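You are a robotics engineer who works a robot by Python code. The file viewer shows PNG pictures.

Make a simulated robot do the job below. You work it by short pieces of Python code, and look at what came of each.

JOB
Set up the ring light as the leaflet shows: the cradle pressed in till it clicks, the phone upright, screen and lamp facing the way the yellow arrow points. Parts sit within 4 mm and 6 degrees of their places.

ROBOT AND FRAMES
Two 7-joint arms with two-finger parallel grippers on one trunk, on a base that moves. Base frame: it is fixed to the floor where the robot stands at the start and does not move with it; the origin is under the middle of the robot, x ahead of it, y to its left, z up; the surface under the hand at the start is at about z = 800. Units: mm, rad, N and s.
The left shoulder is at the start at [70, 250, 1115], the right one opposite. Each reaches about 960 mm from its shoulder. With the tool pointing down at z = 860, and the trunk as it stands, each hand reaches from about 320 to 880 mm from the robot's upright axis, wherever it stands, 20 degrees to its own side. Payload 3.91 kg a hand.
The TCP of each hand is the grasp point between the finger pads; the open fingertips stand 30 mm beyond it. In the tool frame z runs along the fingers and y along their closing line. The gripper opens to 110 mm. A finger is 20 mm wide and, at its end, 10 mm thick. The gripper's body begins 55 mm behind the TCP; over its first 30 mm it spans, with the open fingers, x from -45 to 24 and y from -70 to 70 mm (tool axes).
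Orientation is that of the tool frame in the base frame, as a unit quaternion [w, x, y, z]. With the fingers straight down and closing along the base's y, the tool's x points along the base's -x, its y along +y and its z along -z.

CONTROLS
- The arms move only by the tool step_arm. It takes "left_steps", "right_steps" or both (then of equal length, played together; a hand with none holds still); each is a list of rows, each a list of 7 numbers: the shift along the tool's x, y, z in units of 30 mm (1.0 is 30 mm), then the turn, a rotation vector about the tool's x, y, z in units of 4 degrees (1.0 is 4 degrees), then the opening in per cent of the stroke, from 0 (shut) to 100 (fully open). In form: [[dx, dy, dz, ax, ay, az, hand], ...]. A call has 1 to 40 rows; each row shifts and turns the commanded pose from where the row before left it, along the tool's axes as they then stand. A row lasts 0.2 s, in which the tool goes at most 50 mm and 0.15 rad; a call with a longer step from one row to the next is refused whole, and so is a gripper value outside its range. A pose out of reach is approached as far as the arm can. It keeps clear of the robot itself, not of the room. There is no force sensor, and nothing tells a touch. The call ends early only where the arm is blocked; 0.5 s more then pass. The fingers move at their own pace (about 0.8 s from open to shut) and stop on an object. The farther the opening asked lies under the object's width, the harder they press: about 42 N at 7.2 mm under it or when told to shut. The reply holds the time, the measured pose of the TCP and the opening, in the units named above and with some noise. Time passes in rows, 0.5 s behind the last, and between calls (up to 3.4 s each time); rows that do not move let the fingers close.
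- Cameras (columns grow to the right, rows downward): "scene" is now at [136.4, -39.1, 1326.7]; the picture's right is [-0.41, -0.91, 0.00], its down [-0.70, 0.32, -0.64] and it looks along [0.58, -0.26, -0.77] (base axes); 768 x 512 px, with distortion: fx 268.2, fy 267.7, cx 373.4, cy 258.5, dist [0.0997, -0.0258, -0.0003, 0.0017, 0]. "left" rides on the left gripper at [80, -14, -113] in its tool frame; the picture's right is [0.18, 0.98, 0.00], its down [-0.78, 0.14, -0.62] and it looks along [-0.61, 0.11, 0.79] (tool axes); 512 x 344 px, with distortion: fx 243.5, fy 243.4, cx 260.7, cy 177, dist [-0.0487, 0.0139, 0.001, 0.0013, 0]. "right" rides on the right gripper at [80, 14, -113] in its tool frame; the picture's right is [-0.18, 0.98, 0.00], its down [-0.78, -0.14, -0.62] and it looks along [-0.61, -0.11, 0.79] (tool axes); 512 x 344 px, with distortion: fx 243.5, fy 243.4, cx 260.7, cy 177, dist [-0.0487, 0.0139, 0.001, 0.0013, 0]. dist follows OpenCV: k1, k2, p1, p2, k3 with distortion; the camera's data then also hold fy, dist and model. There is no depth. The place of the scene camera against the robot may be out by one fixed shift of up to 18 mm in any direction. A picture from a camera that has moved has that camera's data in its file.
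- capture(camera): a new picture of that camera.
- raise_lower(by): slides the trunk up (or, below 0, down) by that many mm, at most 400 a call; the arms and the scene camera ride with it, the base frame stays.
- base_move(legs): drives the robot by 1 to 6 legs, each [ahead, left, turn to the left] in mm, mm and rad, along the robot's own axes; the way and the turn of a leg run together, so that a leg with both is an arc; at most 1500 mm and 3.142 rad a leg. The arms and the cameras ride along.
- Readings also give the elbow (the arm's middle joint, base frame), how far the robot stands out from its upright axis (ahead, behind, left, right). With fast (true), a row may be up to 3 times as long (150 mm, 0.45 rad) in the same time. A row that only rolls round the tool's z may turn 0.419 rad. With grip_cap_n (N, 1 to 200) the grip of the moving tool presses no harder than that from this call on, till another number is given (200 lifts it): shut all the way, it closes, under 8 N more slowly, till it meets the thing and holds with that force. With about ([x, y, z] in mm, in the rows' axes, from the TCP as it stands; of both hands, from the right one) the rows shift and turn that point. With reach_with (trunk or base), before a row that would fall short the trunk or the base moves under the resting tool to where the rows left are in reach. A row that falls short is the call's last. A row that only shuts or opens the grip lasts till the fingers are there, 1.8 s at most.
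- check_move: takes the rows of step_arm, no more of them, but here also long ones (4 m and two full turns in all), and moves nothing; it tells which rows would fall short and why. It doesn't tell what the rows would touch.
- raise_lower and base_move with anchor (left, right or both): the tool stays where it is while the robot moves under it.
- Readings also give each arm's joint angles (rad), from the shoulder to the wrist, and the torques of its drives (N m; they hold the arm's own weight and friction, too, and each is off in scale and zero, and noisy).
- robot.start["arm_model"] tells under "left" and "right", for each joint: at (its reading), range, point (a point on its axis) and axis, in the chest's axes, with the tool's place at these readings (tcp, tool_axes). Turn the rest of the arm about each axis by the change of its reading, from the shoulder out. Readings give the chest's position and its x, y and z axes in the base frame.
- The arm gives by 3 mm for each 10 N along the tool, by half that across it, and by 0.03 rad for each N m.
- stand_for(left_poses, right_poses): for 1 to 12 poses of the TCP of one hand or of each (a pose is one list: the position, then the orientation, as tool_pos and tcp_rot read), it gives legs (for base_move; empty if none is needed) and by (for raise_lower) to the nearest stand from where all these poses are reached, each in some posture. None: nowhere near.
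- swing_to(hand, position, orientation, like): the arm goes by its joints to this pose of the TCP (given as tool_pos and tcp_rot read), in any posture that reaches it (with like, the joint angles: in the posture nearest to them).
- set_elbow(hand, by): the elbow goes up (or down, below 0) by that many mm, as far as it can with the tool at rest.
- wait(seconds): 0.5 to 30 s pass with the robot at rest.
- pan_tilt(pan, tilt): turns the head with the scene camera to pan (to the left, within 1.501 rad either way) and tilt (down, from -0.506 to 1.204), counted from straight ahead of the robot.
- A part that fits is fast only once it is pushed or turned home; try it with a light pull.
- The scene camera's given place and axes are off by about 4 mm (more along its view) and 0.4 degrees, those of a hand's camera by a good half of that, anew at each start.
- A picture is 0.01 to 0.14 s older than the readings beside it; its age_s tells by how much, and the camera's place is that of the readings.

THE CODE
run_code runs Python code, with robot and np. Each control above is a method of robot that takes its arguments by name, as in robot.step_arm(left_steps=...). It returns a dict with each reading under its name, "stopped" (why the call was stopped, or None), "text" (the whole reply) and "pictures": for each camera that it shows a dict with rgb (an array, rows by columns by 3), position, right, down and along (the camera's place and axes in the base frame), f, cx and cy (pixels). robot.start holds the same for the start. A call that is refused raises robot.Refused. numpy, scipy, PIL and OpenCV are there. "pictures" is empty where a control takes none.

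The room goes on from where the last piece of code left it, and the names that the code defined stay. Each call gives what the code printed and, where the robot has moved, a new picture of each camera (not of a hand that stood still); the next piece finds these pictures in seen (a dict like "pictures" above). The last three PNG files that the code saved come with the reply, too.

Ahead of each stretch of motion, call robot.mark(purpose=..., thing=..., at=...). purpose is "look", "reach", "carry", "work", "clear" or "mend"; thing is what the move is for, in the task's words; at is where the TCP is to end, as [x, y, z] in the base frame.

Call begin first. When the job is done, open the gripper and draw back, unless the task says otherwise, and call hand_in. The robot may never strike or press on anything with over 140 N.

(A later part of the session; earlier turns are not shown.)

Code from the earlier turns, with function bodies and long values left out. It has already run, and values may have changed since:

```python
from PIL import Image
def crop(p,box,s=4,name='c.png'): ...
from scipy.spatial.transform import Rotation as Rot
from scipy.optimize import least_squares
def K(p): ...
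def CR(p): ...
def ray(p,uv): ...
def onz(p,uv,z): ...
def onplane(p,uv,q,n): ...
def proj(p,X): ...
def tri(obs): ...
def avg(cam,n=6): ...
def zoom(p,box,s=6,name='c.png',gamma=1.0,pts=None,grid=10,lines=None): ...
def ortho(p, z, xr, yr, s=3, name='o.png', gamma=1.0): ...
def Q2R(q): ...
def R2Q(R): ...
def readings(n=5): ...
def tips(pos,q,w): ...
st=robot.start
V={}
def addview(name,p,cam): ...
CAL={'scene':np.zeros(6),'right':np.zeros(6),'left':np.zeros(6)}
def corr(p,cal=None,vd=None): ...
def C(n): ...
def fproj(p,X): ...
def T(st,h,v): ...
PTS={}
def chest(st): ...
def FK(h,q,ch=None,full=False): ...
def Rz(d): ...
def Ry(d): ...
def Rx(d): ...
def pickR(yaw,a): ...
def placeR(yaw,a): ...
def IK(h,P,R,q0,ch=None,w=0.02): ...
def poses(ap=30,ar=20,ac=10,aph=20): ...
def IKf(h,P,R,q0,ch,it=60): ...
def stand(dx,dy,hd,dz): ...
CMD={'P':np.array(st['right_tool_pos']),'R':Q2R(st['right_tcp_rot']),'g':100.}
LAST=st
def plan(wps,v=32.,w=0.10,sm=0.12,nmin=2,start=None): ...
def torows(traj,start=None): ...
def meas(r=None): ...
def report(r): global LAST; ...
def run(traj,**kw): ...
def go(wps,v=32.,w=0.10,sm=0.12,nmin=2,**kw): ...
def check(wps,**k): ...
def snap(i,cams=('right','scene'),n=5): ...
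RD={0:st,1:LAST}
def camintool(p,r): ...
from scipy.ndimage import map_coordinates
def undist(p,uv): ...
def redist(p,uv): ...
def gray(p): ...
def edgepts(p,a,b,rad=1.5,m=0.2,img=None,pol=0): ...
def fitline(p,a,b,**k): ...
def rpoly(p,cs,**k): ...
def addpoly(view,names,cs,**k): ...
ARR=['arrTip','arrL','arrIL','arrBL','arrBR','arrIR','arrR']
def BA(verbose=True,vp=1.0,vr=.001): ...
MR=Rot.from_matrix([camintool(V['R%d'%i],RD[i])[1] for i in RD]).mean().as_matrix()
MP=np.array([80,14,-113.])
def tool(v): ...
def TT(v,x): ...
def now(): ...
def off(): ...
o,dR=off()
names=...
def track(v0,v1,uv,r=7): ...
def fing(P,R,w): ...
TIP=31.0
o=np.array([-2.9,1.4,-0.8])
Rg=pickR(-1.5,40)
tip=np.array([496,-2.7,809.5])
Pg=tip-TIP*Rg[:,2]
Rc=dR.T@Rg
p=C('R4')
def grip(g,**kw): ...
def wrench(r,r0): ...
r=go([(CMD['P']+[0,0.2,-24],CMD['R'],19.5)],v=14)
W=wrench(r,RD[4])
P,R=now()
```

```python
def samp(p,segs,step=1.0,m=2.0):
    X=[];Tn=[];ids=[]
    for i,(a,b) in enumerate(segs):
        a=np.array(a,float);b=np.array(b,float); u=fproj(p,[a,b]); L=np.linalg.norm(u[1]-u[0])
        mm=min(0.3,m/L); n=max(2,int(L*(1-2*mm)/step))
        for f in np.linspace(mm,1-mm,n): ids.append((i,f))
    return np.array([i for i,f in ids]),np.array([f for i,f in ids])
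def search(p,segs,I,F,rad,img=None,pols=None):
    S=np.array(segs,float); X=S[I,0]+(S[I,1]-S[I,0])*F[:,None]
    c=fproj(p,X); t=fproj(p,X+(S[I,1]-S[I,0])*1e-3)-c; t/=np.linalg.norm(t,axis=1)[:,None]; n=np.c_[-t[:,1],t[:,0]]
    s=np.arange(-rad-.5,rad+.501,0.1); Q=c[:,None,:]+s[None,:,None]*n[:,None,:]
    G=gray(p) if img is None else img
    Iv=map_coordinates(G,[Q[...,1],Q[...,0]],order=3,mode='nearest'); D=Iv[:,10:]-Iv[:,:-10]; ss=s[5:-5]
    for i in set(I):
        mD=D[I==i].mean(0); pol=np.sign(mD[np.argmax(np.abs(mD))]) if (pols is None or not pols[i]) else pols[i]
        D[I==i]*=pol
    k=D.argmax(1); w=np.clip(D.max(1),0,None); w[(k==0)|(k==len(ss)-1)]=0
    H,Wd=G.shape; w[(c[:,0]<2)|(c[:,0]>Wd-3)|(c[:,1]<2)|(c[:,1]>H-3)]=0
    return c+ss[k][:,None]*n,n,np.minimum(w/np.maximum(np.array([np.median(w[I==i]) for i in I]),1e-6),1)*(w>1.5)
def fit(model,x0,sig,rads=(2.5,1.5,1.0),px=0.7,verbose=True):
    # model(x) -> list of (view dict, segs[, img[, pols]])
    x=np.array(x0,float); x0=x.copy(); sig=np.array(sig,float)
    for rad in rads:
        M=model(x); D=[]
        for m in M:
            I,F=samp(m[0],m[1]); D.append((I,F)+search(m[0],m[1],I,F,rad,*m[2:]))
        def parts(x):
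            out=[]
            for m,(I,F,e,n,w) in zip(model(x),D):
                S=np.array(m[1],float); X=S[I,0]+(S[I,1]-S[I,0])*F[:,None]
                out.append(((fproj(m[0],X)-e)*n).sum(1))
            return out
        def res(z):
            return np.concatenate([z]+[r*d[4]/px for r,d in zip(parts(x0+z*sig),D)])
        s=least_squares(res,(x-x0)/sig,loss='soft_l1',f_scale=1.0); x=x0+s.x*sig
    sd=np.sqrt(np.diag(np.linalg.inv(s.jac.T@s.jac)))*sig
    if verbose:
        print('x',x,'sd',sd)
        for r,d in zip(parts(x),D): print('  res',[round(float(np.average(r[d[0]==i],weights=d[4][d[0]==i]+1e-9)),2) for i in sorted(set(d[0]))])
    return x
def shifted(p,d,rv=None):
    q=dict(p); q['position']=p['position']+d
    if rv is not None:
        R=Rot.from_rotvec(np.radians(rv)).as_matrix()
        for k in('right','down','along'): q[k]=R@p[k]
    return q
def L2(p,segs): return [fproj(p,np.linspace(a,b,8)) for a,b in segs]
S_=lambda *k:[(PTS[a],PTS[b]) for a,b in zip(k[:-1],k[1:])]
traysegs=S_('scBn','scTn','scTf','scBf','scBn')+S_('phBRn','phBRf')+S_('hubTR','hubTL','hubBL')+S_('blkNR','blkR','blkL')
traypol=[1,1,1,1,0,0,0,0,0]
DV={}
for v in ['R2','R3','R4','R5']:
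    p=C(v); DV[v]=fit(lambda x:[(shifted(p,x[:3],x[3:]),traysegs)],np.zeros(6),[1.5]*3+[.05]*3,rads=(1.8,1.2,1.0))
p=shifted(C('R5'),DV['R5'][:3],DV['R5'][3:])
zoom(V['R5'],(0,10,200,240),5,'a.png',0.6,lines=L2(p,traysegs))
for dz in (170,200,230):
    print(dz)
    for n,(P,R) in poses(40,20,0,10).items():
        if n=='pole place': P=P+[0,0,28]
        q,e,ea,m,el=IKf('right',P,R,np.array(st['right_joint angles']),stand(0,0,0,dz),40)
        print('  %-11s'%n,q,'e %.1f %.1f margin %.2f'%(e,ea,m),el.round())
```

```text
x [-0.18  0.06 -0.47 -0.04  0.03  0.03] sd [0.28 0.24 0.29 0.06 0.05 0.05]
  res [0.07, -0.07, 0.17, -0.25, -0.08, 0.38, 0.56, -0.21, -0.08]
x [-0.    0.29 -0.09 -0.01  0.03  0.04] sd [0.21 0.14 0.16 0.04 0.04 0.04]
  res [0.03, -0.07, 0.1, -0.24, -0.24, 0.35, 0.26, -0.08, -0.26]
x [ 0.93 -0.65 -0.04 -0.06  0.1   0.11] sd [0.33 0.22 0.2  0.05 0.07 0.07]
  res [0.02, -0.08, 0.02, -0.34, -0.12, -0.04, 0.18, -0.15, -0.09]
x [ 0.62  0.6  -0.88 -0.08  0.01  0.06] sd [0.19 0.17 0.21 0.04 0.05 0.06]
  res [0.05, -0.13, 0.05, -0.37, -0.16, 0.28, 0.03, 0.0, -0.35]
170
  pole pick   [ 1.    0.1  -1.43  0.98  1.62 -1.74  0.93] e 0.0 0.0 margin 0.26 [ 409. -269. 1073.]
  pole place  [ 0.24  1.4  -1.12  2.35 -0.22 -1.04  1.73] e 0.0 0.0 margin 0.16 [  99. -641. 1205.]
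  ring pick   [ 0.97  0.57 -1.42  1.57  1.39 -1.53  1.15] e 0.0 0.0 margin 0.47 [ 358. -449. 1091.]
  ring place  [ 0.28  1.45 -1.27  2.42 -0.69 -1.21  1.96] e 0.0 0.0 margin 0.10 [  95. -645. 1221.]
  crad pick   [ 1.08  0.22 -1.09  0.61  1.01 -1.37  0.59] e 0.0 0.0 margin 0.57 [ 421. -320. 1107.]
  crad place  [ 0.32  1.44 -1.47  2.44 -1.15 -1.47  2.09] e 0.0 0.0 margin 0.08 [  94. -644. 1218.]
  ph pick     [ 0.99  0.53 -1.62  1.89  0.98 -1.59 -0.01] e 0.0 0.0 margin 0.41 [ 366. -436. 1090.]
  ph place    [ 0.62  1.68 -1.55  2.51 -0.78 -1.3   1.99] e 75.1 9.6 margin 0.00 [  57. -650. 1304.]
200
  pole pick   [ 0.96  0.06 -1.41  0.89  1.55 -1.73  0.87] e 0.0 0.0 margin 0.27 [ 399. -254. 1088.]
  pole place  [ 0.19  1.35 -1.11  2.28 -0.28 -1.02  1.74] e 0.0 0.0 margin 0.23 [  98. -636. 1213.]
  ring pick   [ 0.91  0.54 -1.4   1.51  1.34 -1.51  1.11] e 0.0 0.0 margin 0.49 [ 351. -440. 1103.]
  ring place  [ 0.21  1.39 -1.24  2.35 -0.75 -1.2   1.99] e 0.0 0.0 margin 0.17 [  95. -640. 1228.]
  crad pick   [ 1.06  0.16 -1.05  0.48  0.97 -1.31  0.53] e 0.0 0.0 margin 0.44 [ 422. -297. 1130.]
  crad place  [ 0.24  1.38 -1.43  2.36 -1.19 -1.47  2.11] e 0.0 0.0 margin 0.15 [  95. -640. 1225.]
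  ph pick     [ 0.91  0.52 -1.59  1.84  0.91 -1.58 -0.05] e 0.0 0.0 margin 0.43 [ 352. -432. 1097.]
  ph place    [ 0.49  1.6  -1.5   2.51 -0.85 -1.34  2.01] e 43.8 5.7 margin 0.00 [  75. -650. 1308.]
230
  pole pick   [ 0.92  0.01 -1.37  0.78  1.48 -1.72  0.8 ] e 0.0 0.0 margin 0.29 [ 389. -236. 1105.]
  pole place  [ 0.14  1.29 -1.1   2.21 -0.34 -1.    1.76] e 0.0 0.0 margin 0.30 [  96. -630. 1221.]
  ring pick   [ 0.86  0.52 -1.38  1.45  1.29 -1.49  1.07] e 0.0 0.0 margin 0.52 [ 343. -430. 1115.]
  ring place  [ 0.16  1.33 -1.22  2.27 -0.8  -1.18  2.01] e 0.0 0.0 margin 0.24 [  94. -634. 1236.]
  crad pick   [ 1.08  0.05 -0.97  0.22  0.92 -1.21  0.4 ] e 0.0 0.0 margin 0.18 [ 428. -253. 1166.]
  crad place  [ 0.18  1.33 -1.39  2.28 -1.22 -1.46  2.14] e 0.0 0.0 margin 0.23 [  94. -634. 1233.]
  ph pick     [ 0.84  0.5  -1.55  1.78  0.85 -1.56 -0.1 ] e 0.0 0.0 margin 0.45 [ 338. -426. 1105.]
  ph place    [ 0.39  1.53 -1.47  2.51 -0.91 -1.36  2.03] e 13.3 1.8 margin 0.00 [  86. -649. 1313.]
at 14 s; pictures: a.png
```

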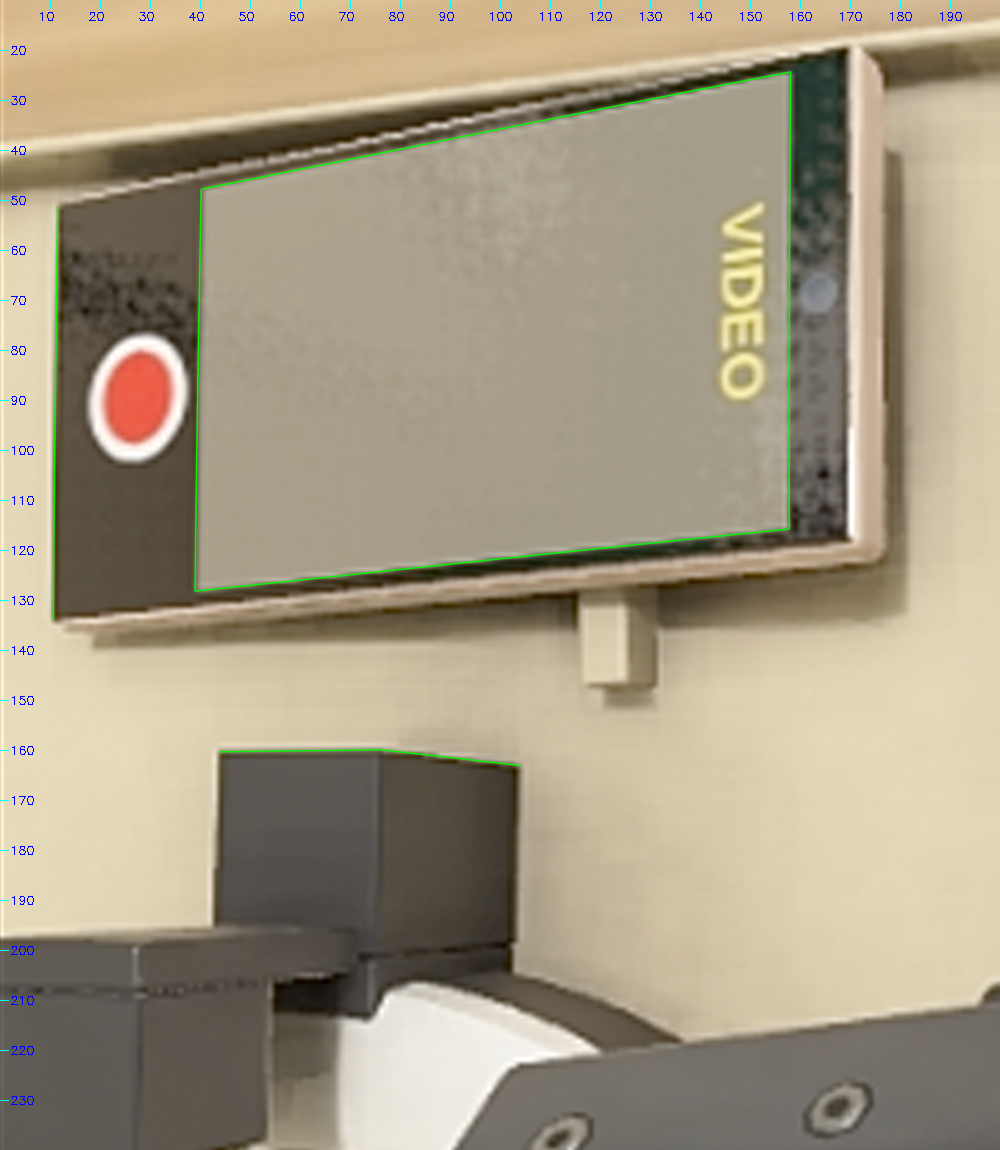

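```python
def CL(v): return shifted(C(v),DV[v][:3],DV[v][3:]) if v in DV else C(v)
def polebox(x0,y0,yaw,zt,w,Ln,h=None):
    h=h or w
    R=Rz(yaw); f=lambda a,b,c: np.array([x0,y0,zt])+R@np.array([a,b*w/2,-c*h]); return f
def m(x):
    f=polebox(*x[:6],x[6])
    return [(CL('R1'),[(f(5,1,0),f(100,1,0)),(f(5,-1,0),f(150,-1,0)),(f(0,-1,0),f(0,1,0)),(f(x[5],-1,0),f(x[5],1,0)),(f(5,-1,1),f(150,-1,1))],None,[-1,1,1,-1,1]),
            (CL('R2'),[(f(3,1,0),f(60,1,0)),(f(3,-1,0),f(60,-1,0)),(f(0,-1,0),f(0,1,0))])]
def m(x):
    f=polebox(*x[:6],x[6])
    return [(CL('R1'),[(f(5,1,0),f(100,1,0)),(f(5,-1,0),f(150,-1,0)),(f(0,-1,0),f(0,1,0)),(f(x[5],-1,0),f(x[5],1,0)),(f(5,-1,1),f(150,-1,1))]),
            (CL('R2'),[(f(3,1,0),f(60,1,0)),(f(3,-1,0),f(60,-1,0)),(f(0,-1,0),f(0,1,0))])]
x=fit(m,[454.5,9.8,-2,815,15,162,15],[3,3,2,3,2,4,2],rads=(1.5,1.0))
zoom(V['R1'],(410,35,460,180),9,'a.png',0.9,lines=L2(*m(x)[0]))
def m5(x):
    f=polebox(x[0],x[1],x[2],x[3],x[4],160)
    return [(CL('R5'),[(f(3,1,0),f(70,1,0)),(f(3,-1,0),f(70,-1,0)),(f(0,-1,0),f(0,1,0))])]
for zt in (814,815,816): x5=fit(m5,[414.5,-0.5,-1.5,zt,15],[3,3,2,.001,2],rads=(2.5,1.5,1.0))
```

```text
x [454.88   9.45  -2.23 816.24  14.73 160.23  15.56] sd [0.16 0.08 0.08 0.16 0.1  0.66 0.23]
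  res [0.11, -0.06, 0.13, 0.02, 0.0]
  res [-0.09, 0.08, -0.08]
x [413.33  -0.82  -1.41 814.    14.76] sd [0.13 0.09 0.12 0.   0.08]
  res [-0.01, -0.01, 0.0]
x [414.07  -0.73  -1.41 815.    14.66] sd [0.13 0.09 0.12 0.   0.08]
  res [-0.01, 0.0, 0.0]
x [414.79  -0.64  -1.42 816.    14.57] sd [0.13 0.08 0.12 0.   0.08]
  res [-0.01, -0.0, 0.0]
at 14 s; pictures: a.png
```

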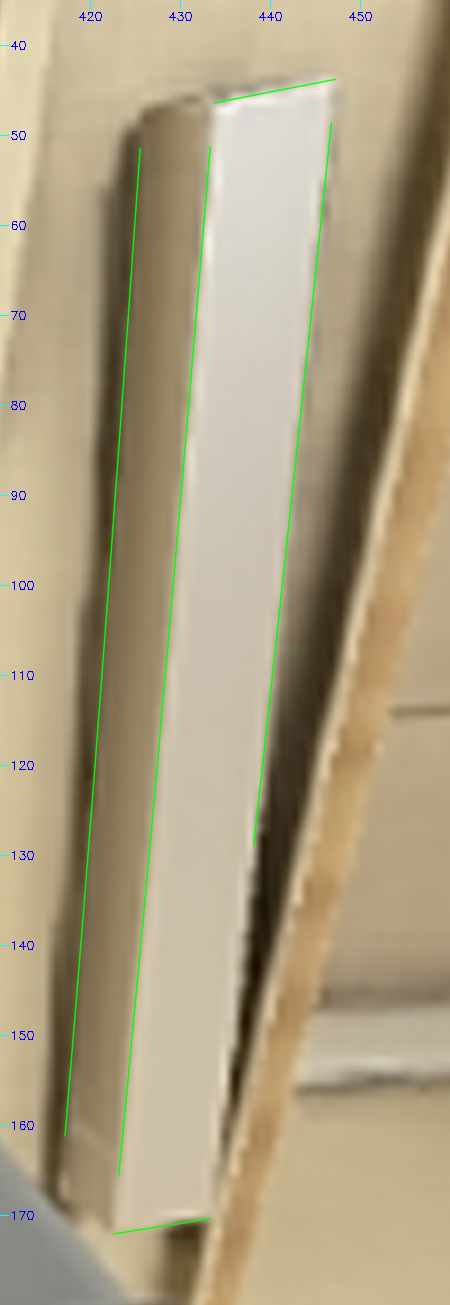

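```python
def toolc(p):
    c=CAL['right']; Rn=CR(p)@Rot.from_rotvec(c[3:]).as_matrix().T; pn=p['position']-Rn@c[:3]
    R=Rn@MR.T; return pn-R@MP,R
# part frame: columns = (back, left, up) once assembled
def lying(yaw): return Rz(yaw)@Ry(90)
P5,R5_=toolc(CL('R5'))
HP=R5_.T@(np.array([414.8,-0.64,808.2])-P5); HR=R5_.T@lying(-1.42)
print(HP,np.degrees(Rot.from_matrix(HR).as_euler('xyz')))
def toolfor(X,Rp):
    R=Rp@HR.T; return np.array(X,float)-R@HP,R
YAW=-8.9; SOCK=np.mean([PTS[k] for k in('soFL','soFR','soNR','soNL')],0); print(SOCK)
robot.mark(purpose='carry',thing='pole',at=toolfor(SOCK+[0,0,-32],Rz(YAW))[0].tolist())
r=robot.raise_lower(by=200); CMD['P']=CMD['P']+[0,0,200]; report(r); print(r['text'])
P1,R1_=toolfor(SOCK+[-12,6,42],Rz(YAW)@Ry(20)); print(P1,R1_[:,2])
P2,R2_=toolfor(SOCK+[0,0,8],Rz(YAW)); P3,_=toolfor(SOCK+[0,0,-35],Rz(YAW))
check([(P1,R1_),(P2,R2_),(P3,R2_)])
```

```text
[62.61 -0.72 85.27] [179.94 -50.45 179.82]
[ 425.39 -382.77  847.45]
t 15.1 stopped the arm was blocked; the commanded pose is now the measured one P [515.7  -1.5 904.4] err [  -3.12    2.92 -129.65] roterr [-0.12 -0.22 -0.01] w 15.0
 q [1.312, 0.244, -1.506, 1.354, 1.957, -1.798, 1.192] tau [29.3, 1.33, 9.53, 2.38, 0.38, -0.27, 0.02] elbow [450.7, -326.5, 1076.8] chest [5.6, -0.2, 1176.1]
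time: 15.1
left_tool_pos: [668.6, 16.6, 1219.0]
left_tcp_rot: [-0.001, -0.001, 1.0, 0.001]
left_width: 110.1
left_joint angles: [1.738, 0.127, -1.168, 1.087, 1.522, -2.023, 0.984]
left_joint torques: [31.85, -3.54, 7.31, 0.63, -0.13, 0.29, 0.15]
left_elbow: [466.0, 282.0, 1253.3]
right_tool_pos: [515.7, -1.5, 904.4]
right_tcp_rot: [-0.339, 0.013, 0.941, 0.005]
right_width: 15.0
right_joint angles: [1.312, 0.244, -1.506, 1.354, 1.957, -1.798, 1.192]
right_joint torques: [29.3, 1.33, 9.53, 2.38, 0.38, -0.27, 0.02]
right_elbow: [450.7, -326.5, 1076.8]
trunk travel left (down, up): [-614.0, 326.0]
robot x, y, heading: [-0.8, -1.5, -0.001]
stands out: [726.0, 290.0, 368.0, 399.0]
chest position: [5.6, -0.2, 1176.1]
chest axes: [[1.0, 0.0001, -0.0048], [-0.0001, 1.0, -0.0004], [0.0048, 0.0004, 1.0]]
head pan, tilt: [-0.426, 0.871]
stopped: the arm was blocked; the commanded pose is now the measured one
[ 424.09 -378.03  994.69] [ 0.5  -0.08 -0.86]
every row is in reach
at 15 s; pictures: scene, right, left
```

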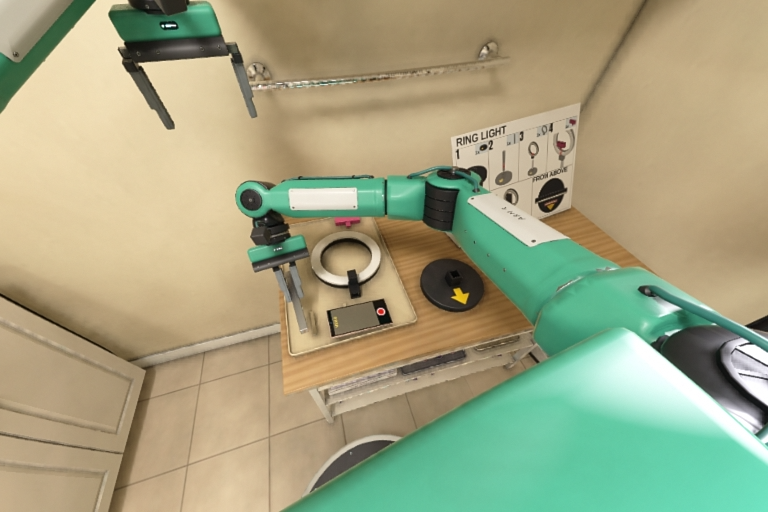

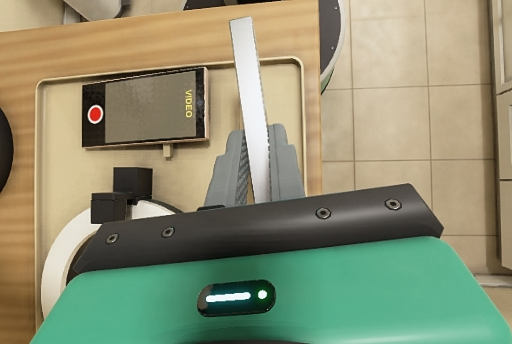

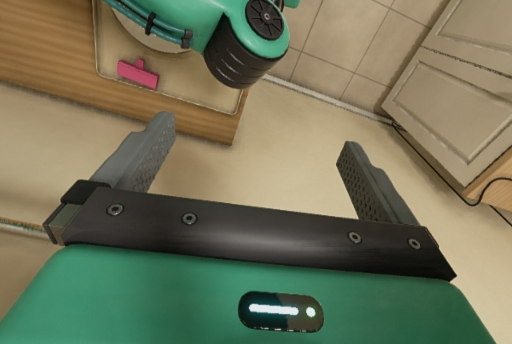

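```python
P,R=meas(LAST); CMD['P']=P.copy(); CMD['R']=R.copy()
snap(6); RD[6]=LAST
robot.mark(purpose='look',thing='room above the arms',at=P.tolist())
r=robot.pan_tilt(pan=-0.1,tilt=0.15); print(r['text'])
```

```text
time: 16.6
left_tool_pos: [668.6, 16.5, 1219.0]
left_tcp_rot: [0.0, -0.001, 1.0, 0.002]
left_width: 110.1
left_joint angles: [1.738, 0.127, -1.168, 1.089, 1.522, -2.023, 0.986]
left_joint torques: [31.34, -3.8, 6.34, 1.45, -0.01, 0.24, 0.1]
left_elbow: [466.0, 282.0, 1253.3]
right_tool_pos: [515.8, -2.0, 904.3]
right_tcp_rot: [-0.339, 0.013, 0.941, 0.005]
right_width: 15.0
right_joint angles: [1.312, 0.246, -1.506, 1.356, 1.957, -1.798, 1.192]
right_joint torques: [28.67, 0.57, 9.49, 2.16, 0.39, -0.31, 0.01]
right_elbow: [451.8, -325.4, 1079.1]
trunk travel left (down, up): [-614.0, 326.0]
robot x, y, heading: [-0.8, -1.5, -0.001]
stands out: [726.0, 290.0, 368.0, 400.0]
chest position: [5.8, -0.1, 1176.2]
chest axes: [[1.0, 0.0, -0.0049], [0.0, 1.0, -0.0004], [0.0049, 0.0004, 1.0]]
head pan, tilt: [-0.099, 0.15]
at 17 s; pictures: scene
```

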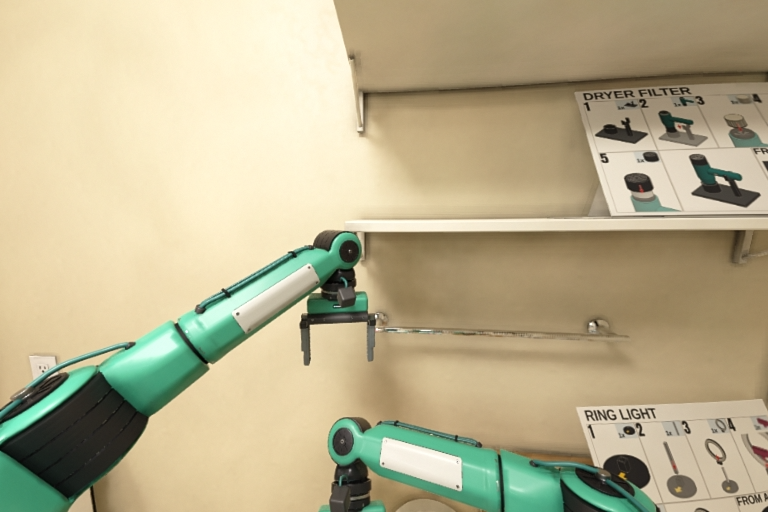

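```python
addview('SU',avg('scene'),'scene'); p=C('SU'); print(p['position'],p['along'])
zoom(p,(290,190,420,290),9,'a.png',1.0)
zoom(p,(540,60,768,280),5,'b.png',1.0)
_,_,pts,_=FK('left',LAST['left_joint angles'],chest(LAST),True); print(pts, proj(p,pts[5]))
wn=np.array([np.cos(np.radians(-8.5)),np.sin(np.radians(-8.5)),0])
print('rail',tri([(p,(598,326)),(C('S0'),(497,16))]),tri([(p,(380,319)),(C('S0'),(246,32))]))
for d in (660,700,740,780,920): print(d,onplane(p,[(346,221),(346,231),(768,216),(768,229),(364,233)],wn*d,wn).round().tolist())
```

```text
[ 162.44   -3.42 1469.2 ] [ 0.98 -0.1  -0.16]
[[  71.58  176.01 1176.01]
 [  71.58  251.61 1175.88]
 [ 188.96  266.94 1195.44]
 [ 463.85  284.29 1249.44]
 [ 539.87  206.49 1300.33]
 [ 665.56   18.24 1410.25]
 [ 665.51   18.22 1355.25]] [335.75 247.48]
rail (array([ 795.72, -641.5 , 1182.44]), [[-0.9, 0.0], [0.8, -0.3]]) (array([ 846.41,  -88.32, 1194.2 ]), [[0.2, -0.0], [-0.3, 0.1]])
660 [[667.0, -2.0, 1459.0], [667.0, -1.0, 1441.0], [568.0, -664.0, 1462.0], [568.0, -668.0, 1442.0], [662.0, -35.0, 1437.0]]
700 [[708.0, -1.0, 1458.0], [708.0, -1.0, 1439.0], [601.0, -717.0, 1461.0], [600.0, -721.0, 1439.0], [702.0, -37.0, 1435.0]]
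740 [[748.0, -1.0, 1458.0], [748.0, -1.0, 1436.0], [633.0, -770.0, 1461.0], [633.0, -774.0, 1437.0], [742.0, -40.0, 1432.0]]
780 [[788.0, -1.0, 1457.0], [789.0, -1.0, 1434.0], [666.0, -822.0, 1460.0], [665.0, -828.0, 1435.0], [782.0, -42.0, 1430.0]]
920 [[930.0, -1.0, 1454.0], [930.0, -0.0, 1426.0], [780.0, -1008.0, 1458.0], [779.0, -1014.0, 1427.0], [923.0, -51.0, 1421.0]]
at 17 s; pictures: a.png, b.png
```

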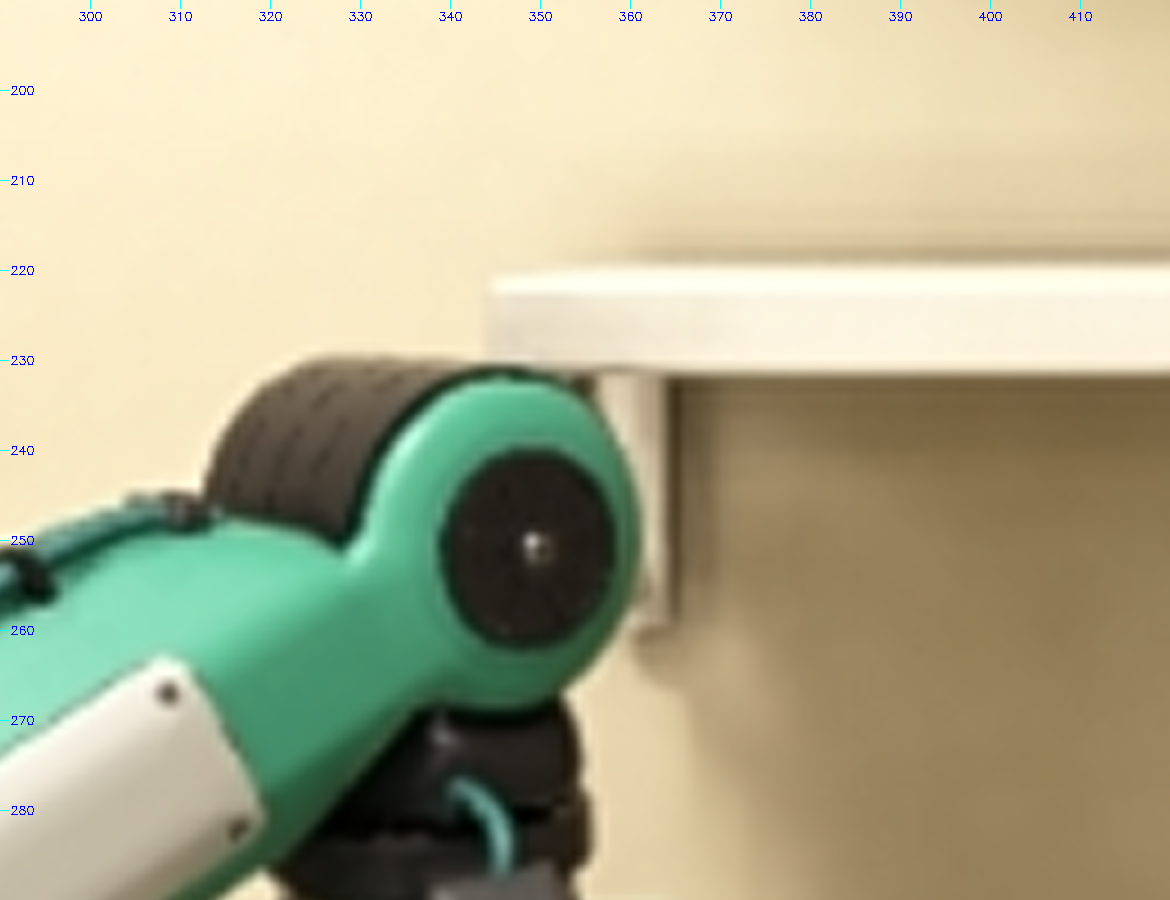

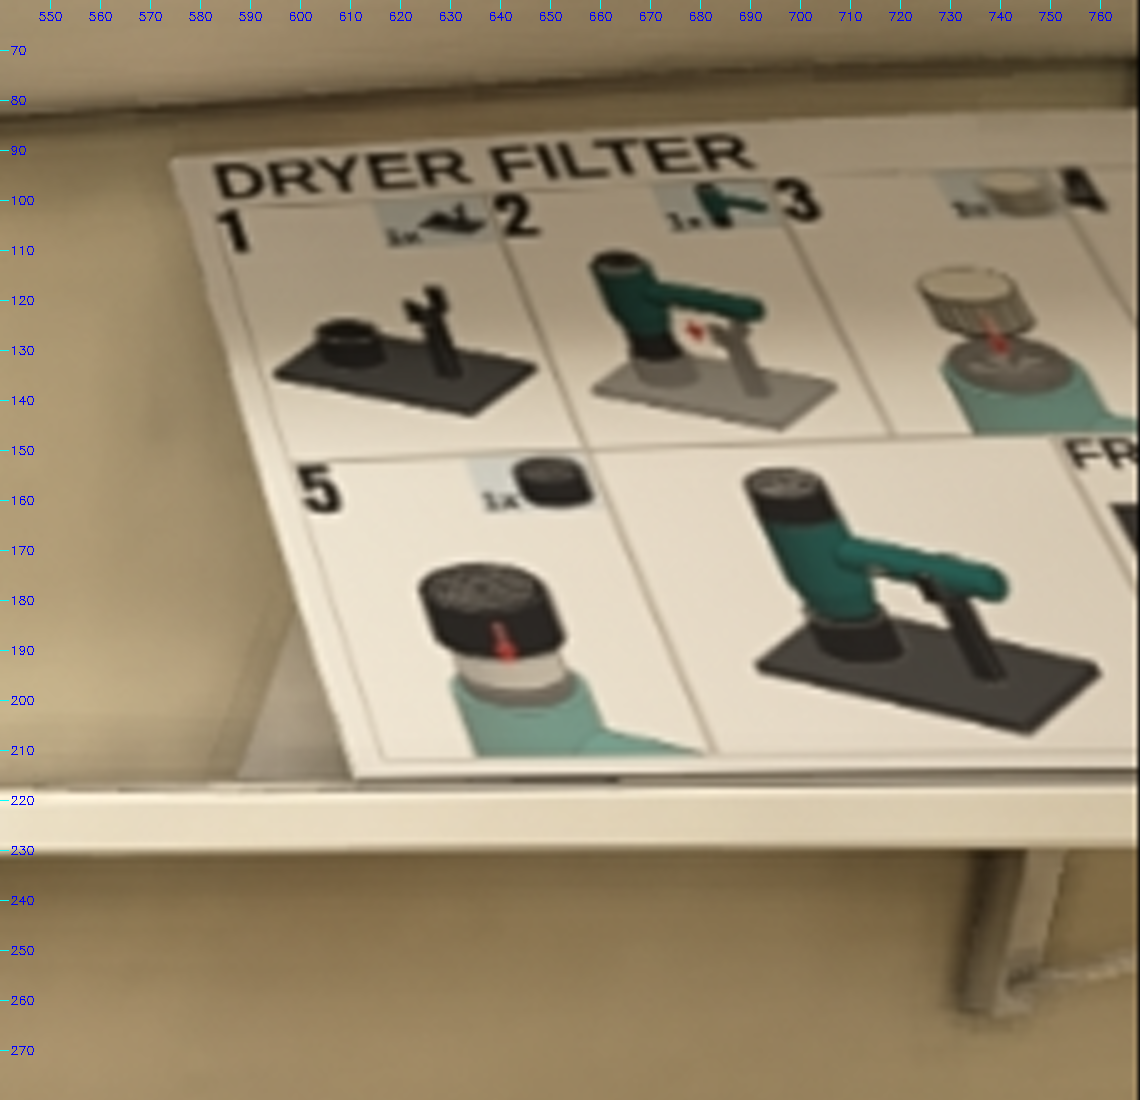

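```python
LC={'P':np.array(LAST['left_tool_pos']),'R':Q2R(LAST['left_tcp_rot']),'g':100.}
tgt=LC['P']+[-85,110,-50]
tj=plan([(LC['P']+[-25,25,-30],LC['R']),(tgt,LC['R'])],start=LC,v=28)
rows=torows(tj,LC); print(robot.check_move(left_steps=rows)['text'])
robot.mark(purpose='mend',thing='left arm, clear of the shelf',at=tgt.tolist())
r=robot.step_arm(left_steps=rows); print(r['stopped'],r['left_tool_pos'],r['left_elbow'],r['left_joint angles']); LAST=r
if r['stopped'] is None:
    robot.mark(purpose='carry',thing='pole',at=toolfor(SOCK+[0,0,-32],Rz(YAW))[0].tolist())
    r=robot.pan_tilt(pan=-0.426,tilt=0.871)
    r=robot.raise_lower(by=140); CMD['P']=CMD['P']+[0,0,140]; report(r); print(r['left_tool_pos'])
```

```text
every row is in reach
None [582.7, 127.2, 1170.1] [408.2, 442.9, 1270.6] [1.833, 0.553, -1.452, 1.646, 1.815, -1.805, 1.136]
t 22.8 stopped None P [ 516.3   -2.  1044.8] err [ 0.6 -0.5  0.4] roterr [0. 0. 0.] w 15.0
 q [1.314, 0.246, -1.508, 1.356, 1.958, -1.796, 1.192] tau [29.32, 1.24, 9.65, 2.39, 0.46, -0.35, 0.03] elbow [449.2, -327.1, 1219.9] chest [6.5, 0.3, 1316.3]
[583.3, 127.1, 1308.9]
at 23 s; pictures: scene, right, left
```

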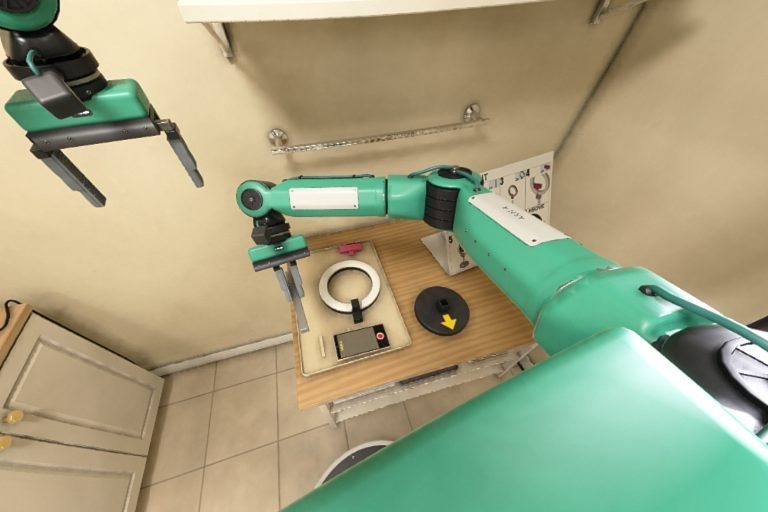

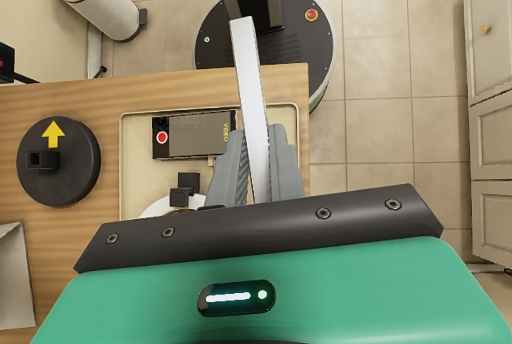

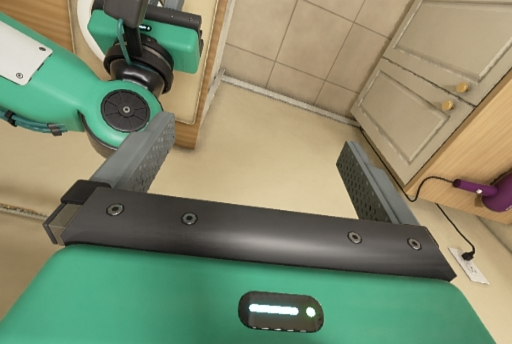

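```python
snap(7); RD[7]=LAST
check([(P1,R1_),(P2,R2_),(P3,R2_)])
robot.mark(purpose='carry',thing='pole',at=P3.tolist())
r=go([(P1,R1_)],v=36,w=0.11)
snap(8); RD[8]=LAST; P,R=tool('R8'); print(P,P-P1,np.degrees(Rot.from_matrix(R@R1_.T).as_rotvec()))
zoom(V['R8'],(160,0,360,150),6,'a.png',0.5)
```

```text
every row is in reach
t 26.1 stopped None P [ 425.3 -381.5  994.8] err [ 1.21 -3.47  0.11] roterr [ 0.15 -0.27  0.01] w 15.0
 q [1.117, 1.471, -1.674, 2.393, 0.553, -1.077, 1.395] tau [10.66, 11.47, 7.42, 3.44, -0.63, 0.11, 0.0] elbow [123.7, -644.5, 1290.7] chest [4.4, -3.7, 1317.7]
[ 424.92 -380.65  993.63] [ 0.84 -2.61 -1.06] [ 0.11 -0.14 -0.31]
at 26 s; pictures: scene, right, left, a.png
```

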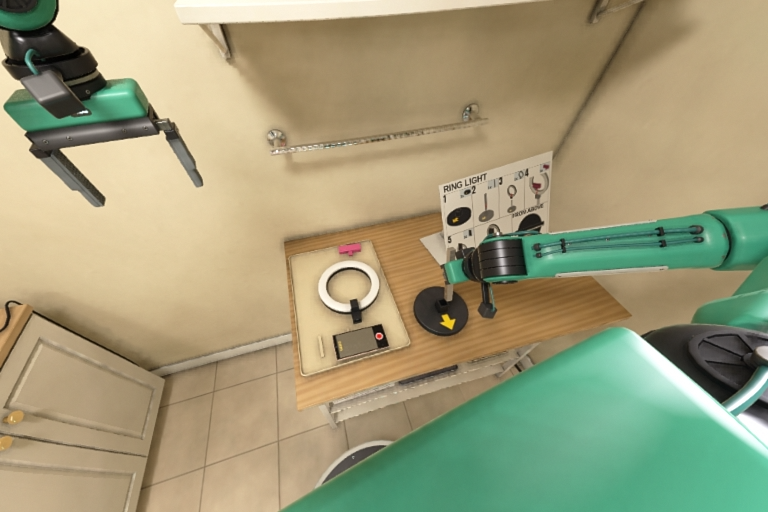

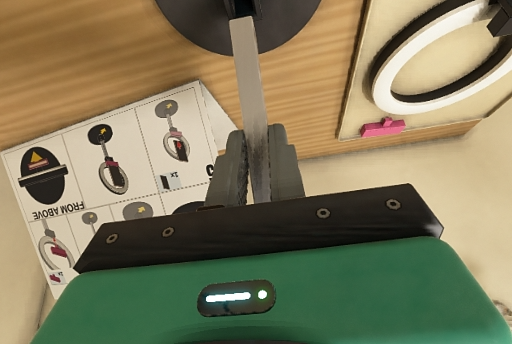

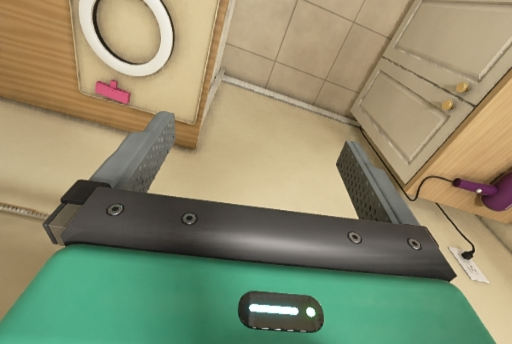

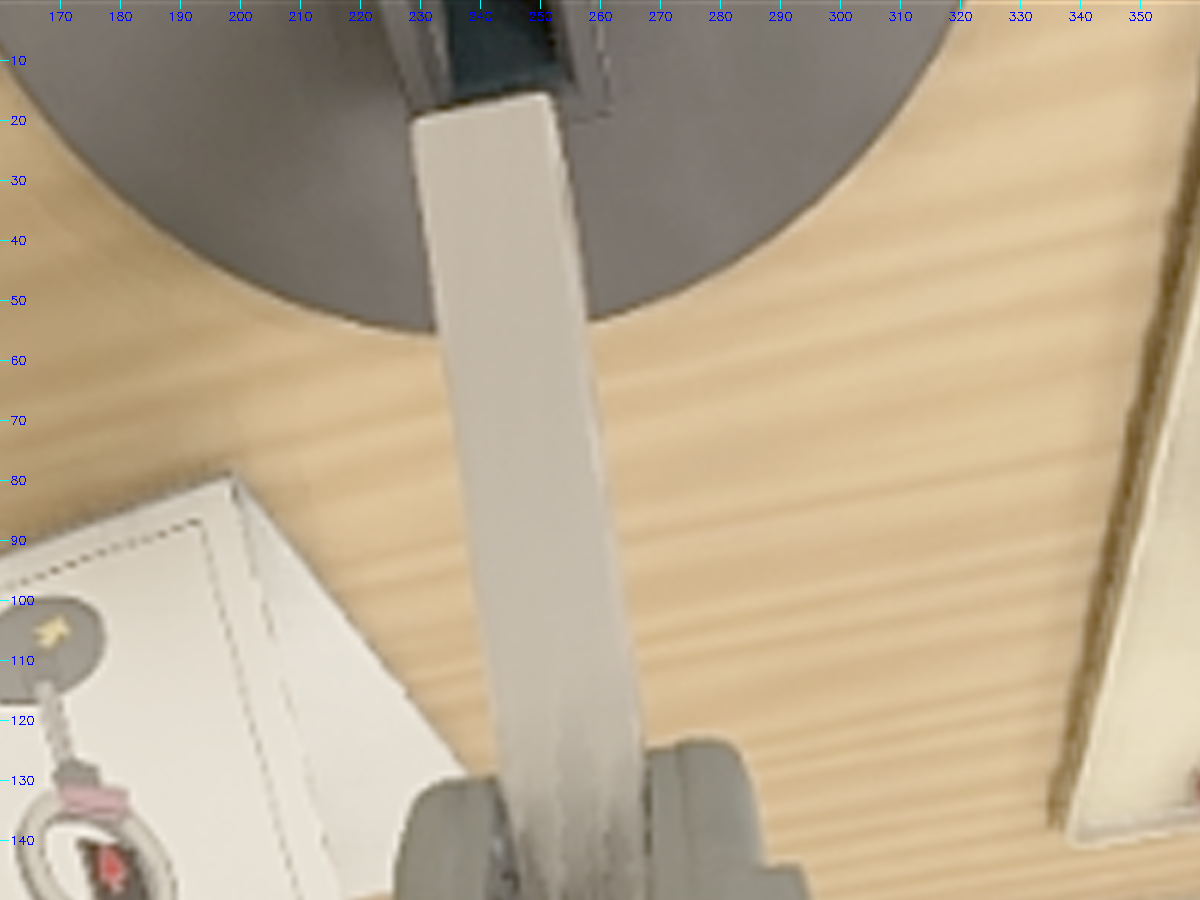

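```python
def arc(c,r,a0,a1,n=None,yaw=0):
    n=n or max(2,int(abs(a1-a0)/6)); a=np.radians(np.linspace(a0,a1,n+1)+yaw); da=abs(a[1]-a[0]); r2=r*(1+da*da/12)
    P=np.array(c)+r2*np.c_[np.cos(a),np.sin(a),0*a]; return list(zip(P[:-1],P[1:]))
def sq(c,w,yaw,d=None):
    d=d or w; R=Rz(yaw); P=[np.array(c)+R@[a*d/2,b*w/2,0] for a,b in[(-1,-1),(-1,1),(1,1),(1,-1),(-1,-1)]]; return list(zip(P[:-1],P[1:]))
def mb(x):
    cx,cy,zt,r,yaw,zs,wi,wo=x[:8]
    return [(CL('R0'),arc((cx,cy,zt),r,-100,110)+sq((cx,cy,zs),wi,yaw)[:1]+sq((cx,cy,zs),wi,yaw)[1:2]+sq((cx,cy,zs),wi,yaw)[3:]),
            (CL('R1'),arc((cx,cy,zt),r,-175,20)+sq((cx,cy,zs),wi,yaw)[:2]+sq((cx,cy,zs),wo,yaw)[1:2]),
            (shifted(C('R7'),x[8:11]),arc((cx,cy,zt),r,-170,-10)+S_(*ARR,ARR[0])+S_('phBRn','phBRf')+S_('scBn','scBf'))]
xb=fit(mb,[425.4,-382.8,815,80,-8.9,847.5,19,26,0,0,0],[2,2,2,3,2,2,2,2,1,1,1])
M=mb(xb)
zoom(V['R0'],(215,15,345,145),7,'a.png',0.55,lines=L2(*M[0]))
zoom(V['R1'],(50,25,195,165),7,'b.png',0.55,lines=L2(*M[1]))
im=Image.fromarray(V['R8']['rgb'][70:300,0:240]).rotate(200,Image.BICUBIC,expand=True); im.resize((im.width*4,im.height*4),Image.LANCZOS).save('c.png')
```

```text
x [ 425.61 -383.29  813.02   79.54   -8.71  847.42   20.09   20.28    0.31    1.67    1.48] sd [0.12 0.15 0.41 0.23 1.25 0.48 0.37 0.85 0.23 0.33 0.41]
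  res [1.06, 1.05, -0.51, -0.31, 0.04, -0.06, 0.03, -0.02, 0.07, -0.03, 0.17, 0.01, -0.1, -0.09, -0.04, -0.05, -0.2, -0.15, 0.0, 0.15, -0.0, 0.1, 0.05, 0.15, 0.05, 0.05, 0.0, 0.06, 0.01, 0.16, 0.01, -0.28, -0.03, -0.12, 0.04, 0.09, -0.08, -0.33]
  res [0.1, 0.1, 0.19, 0.13, 0.12, 0.02, 0.11, 0.06, 0.16, -0.1, 0.0, -0.25, -0.05, -0.06, -0.05, -0.16, -0.1, -0.15, -0.15, -0.11, -0.05, 0.0, -0.04, -0.14, -0.15, -0.04, 0.02, -0.03, -0.08, -0.02, 0.08, 0.04, 0.26, 0.02, -0.04]
  res [0.12, 0.11, 0.16, 0.1, 0.1, 0.05, 0.14, -0.01, 0.09, 0.09, 0.09, -0.32, -0.17, -0.01, -0.01, -0.01, 0.14, 0.04, 0.05, -0.0, 0.15, 0.01, 0.16, 0.02, -0.08, -0.03, 0.15, 0.06, 0.25, 0.18, 0.02, 0.21, 0.1, -0.21, 0.1]
at 26 s; pictures: a.png, b.png, c.png
```

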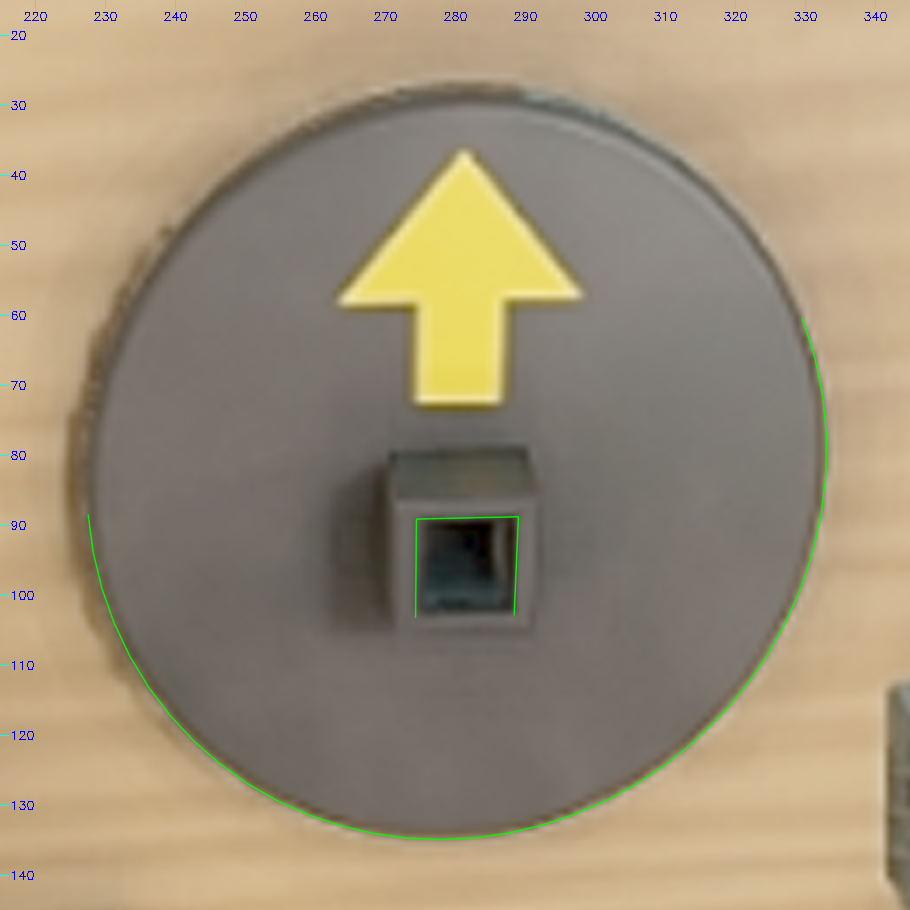

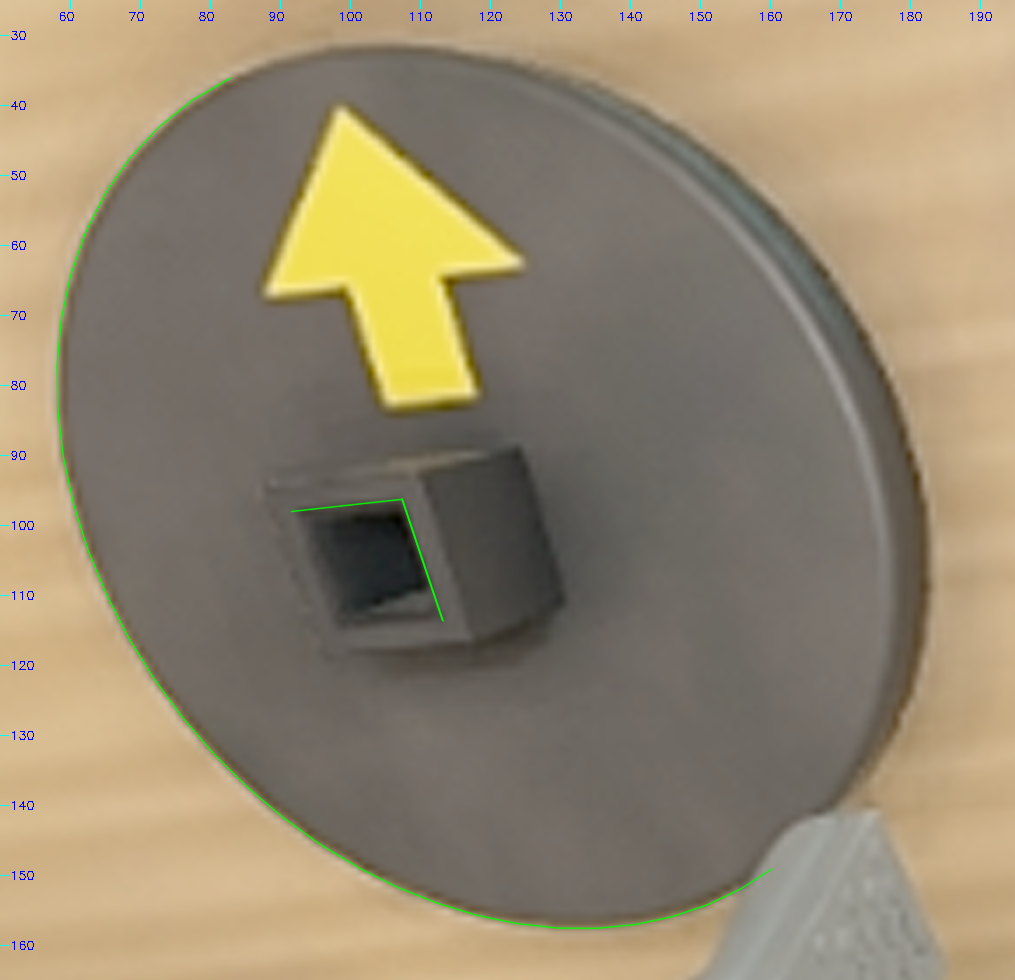

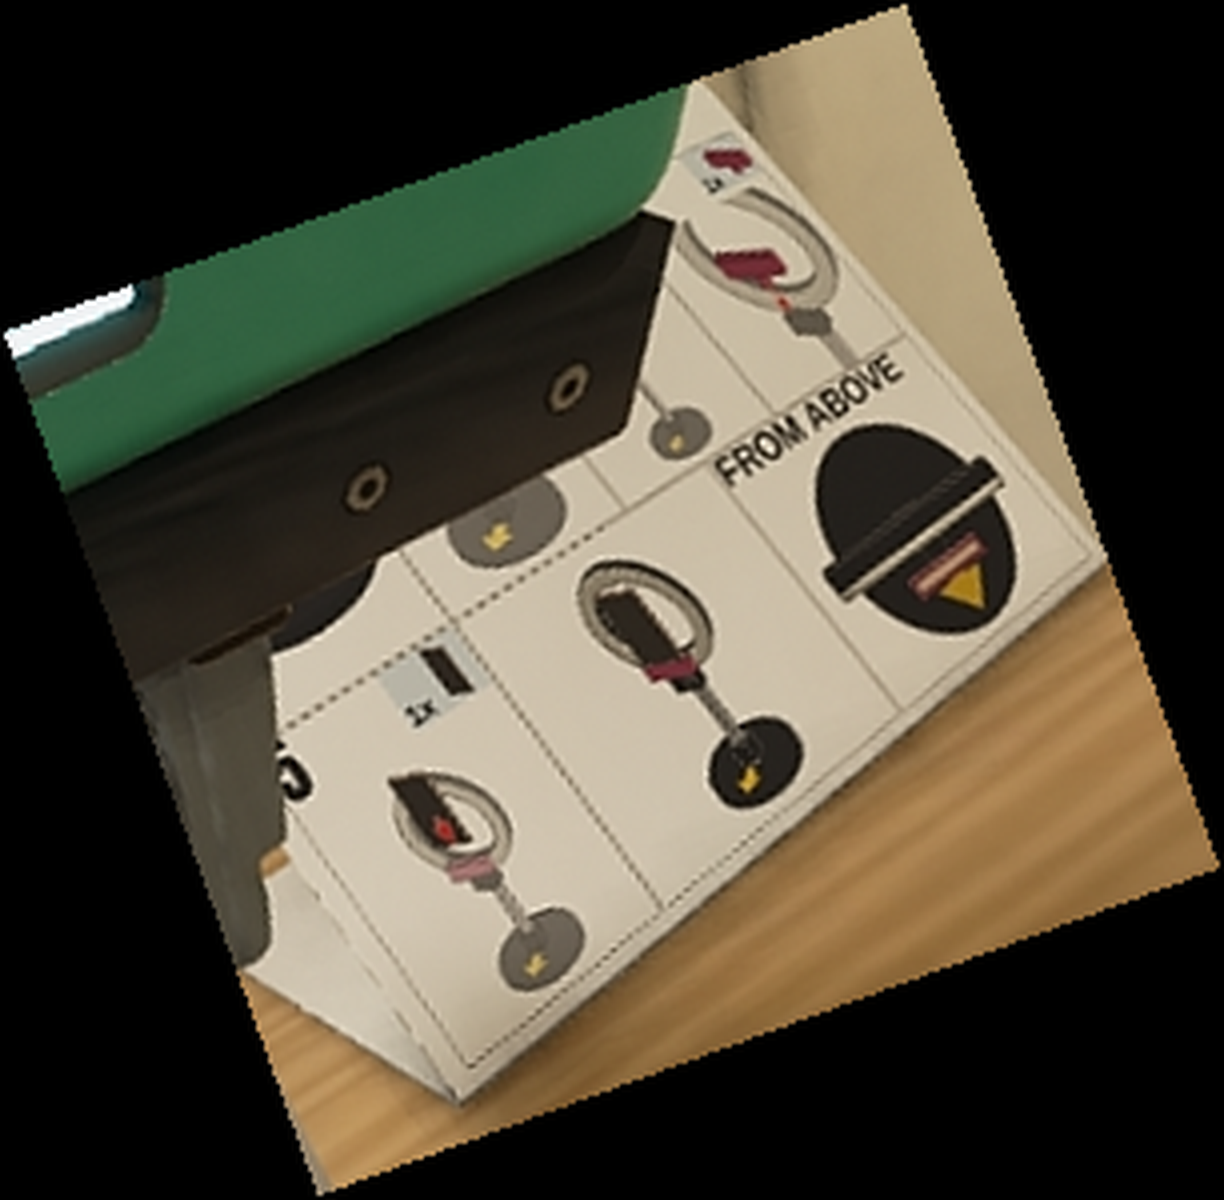

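```python
BC=np.array([425.6,-383.2,813.0]); BRAD=79.54; SOCK=np.array([425.6,-383.1,847.5]); YAW=-8.8
def rimsegs(p,excl=(225,265)):
    out=[]
    for a,b in arc(BC,BRAD,-120,120):
        u=fproj(p,[a,b])
        if u[:,1].min()>1 and not(u[:,0].max()>excl[0] and u[:,0].min()<excl[1]): out.append((a,b))
    return out
p=C('R8'); sg=rimsegs(p)
DV['R8']=fit(lambda x:[(shifted(p,x[:3],x[3:]),sg)],np.zeros(6),[1.5]*3+[.08]*3,rads=(3,1.5,1.0))
q=CL('R8')
zoom(q,(150,0,330,70),8,'a.png',0.5,lines=L2(q,sg+sq(SOCK,20,YAW)+sq(SOCK,28,YAW)))
zoom(q,(340,0,512,150),7,'b.png',0.7,pts=proj(q,[PTS[k] for k in ['crL','crR','blkL','blkR','blkNR','hubTR']]))
print(proj(q,PTS['leafL']),toolc(q)[0]-CMD['P'])
```

```text
x [-2.94 -1.36  0.55 -0.01  0.02 -0.01] sd [1.   0.55 0.85 0.08 0.08 0.08]
  res [0.1, 0.06, 0.03, 0.08, 0.03, 0.09, -0.09, -0.06, -0.12, -0.21, -0.06, -0.09, 0.01, -0.02, -0.02, 0.08, 0.08, 0.05]
[198.62  79.1 ] [-2.13 -4.   -0.54]
at 26 s; pictures: a.png, b.png
```

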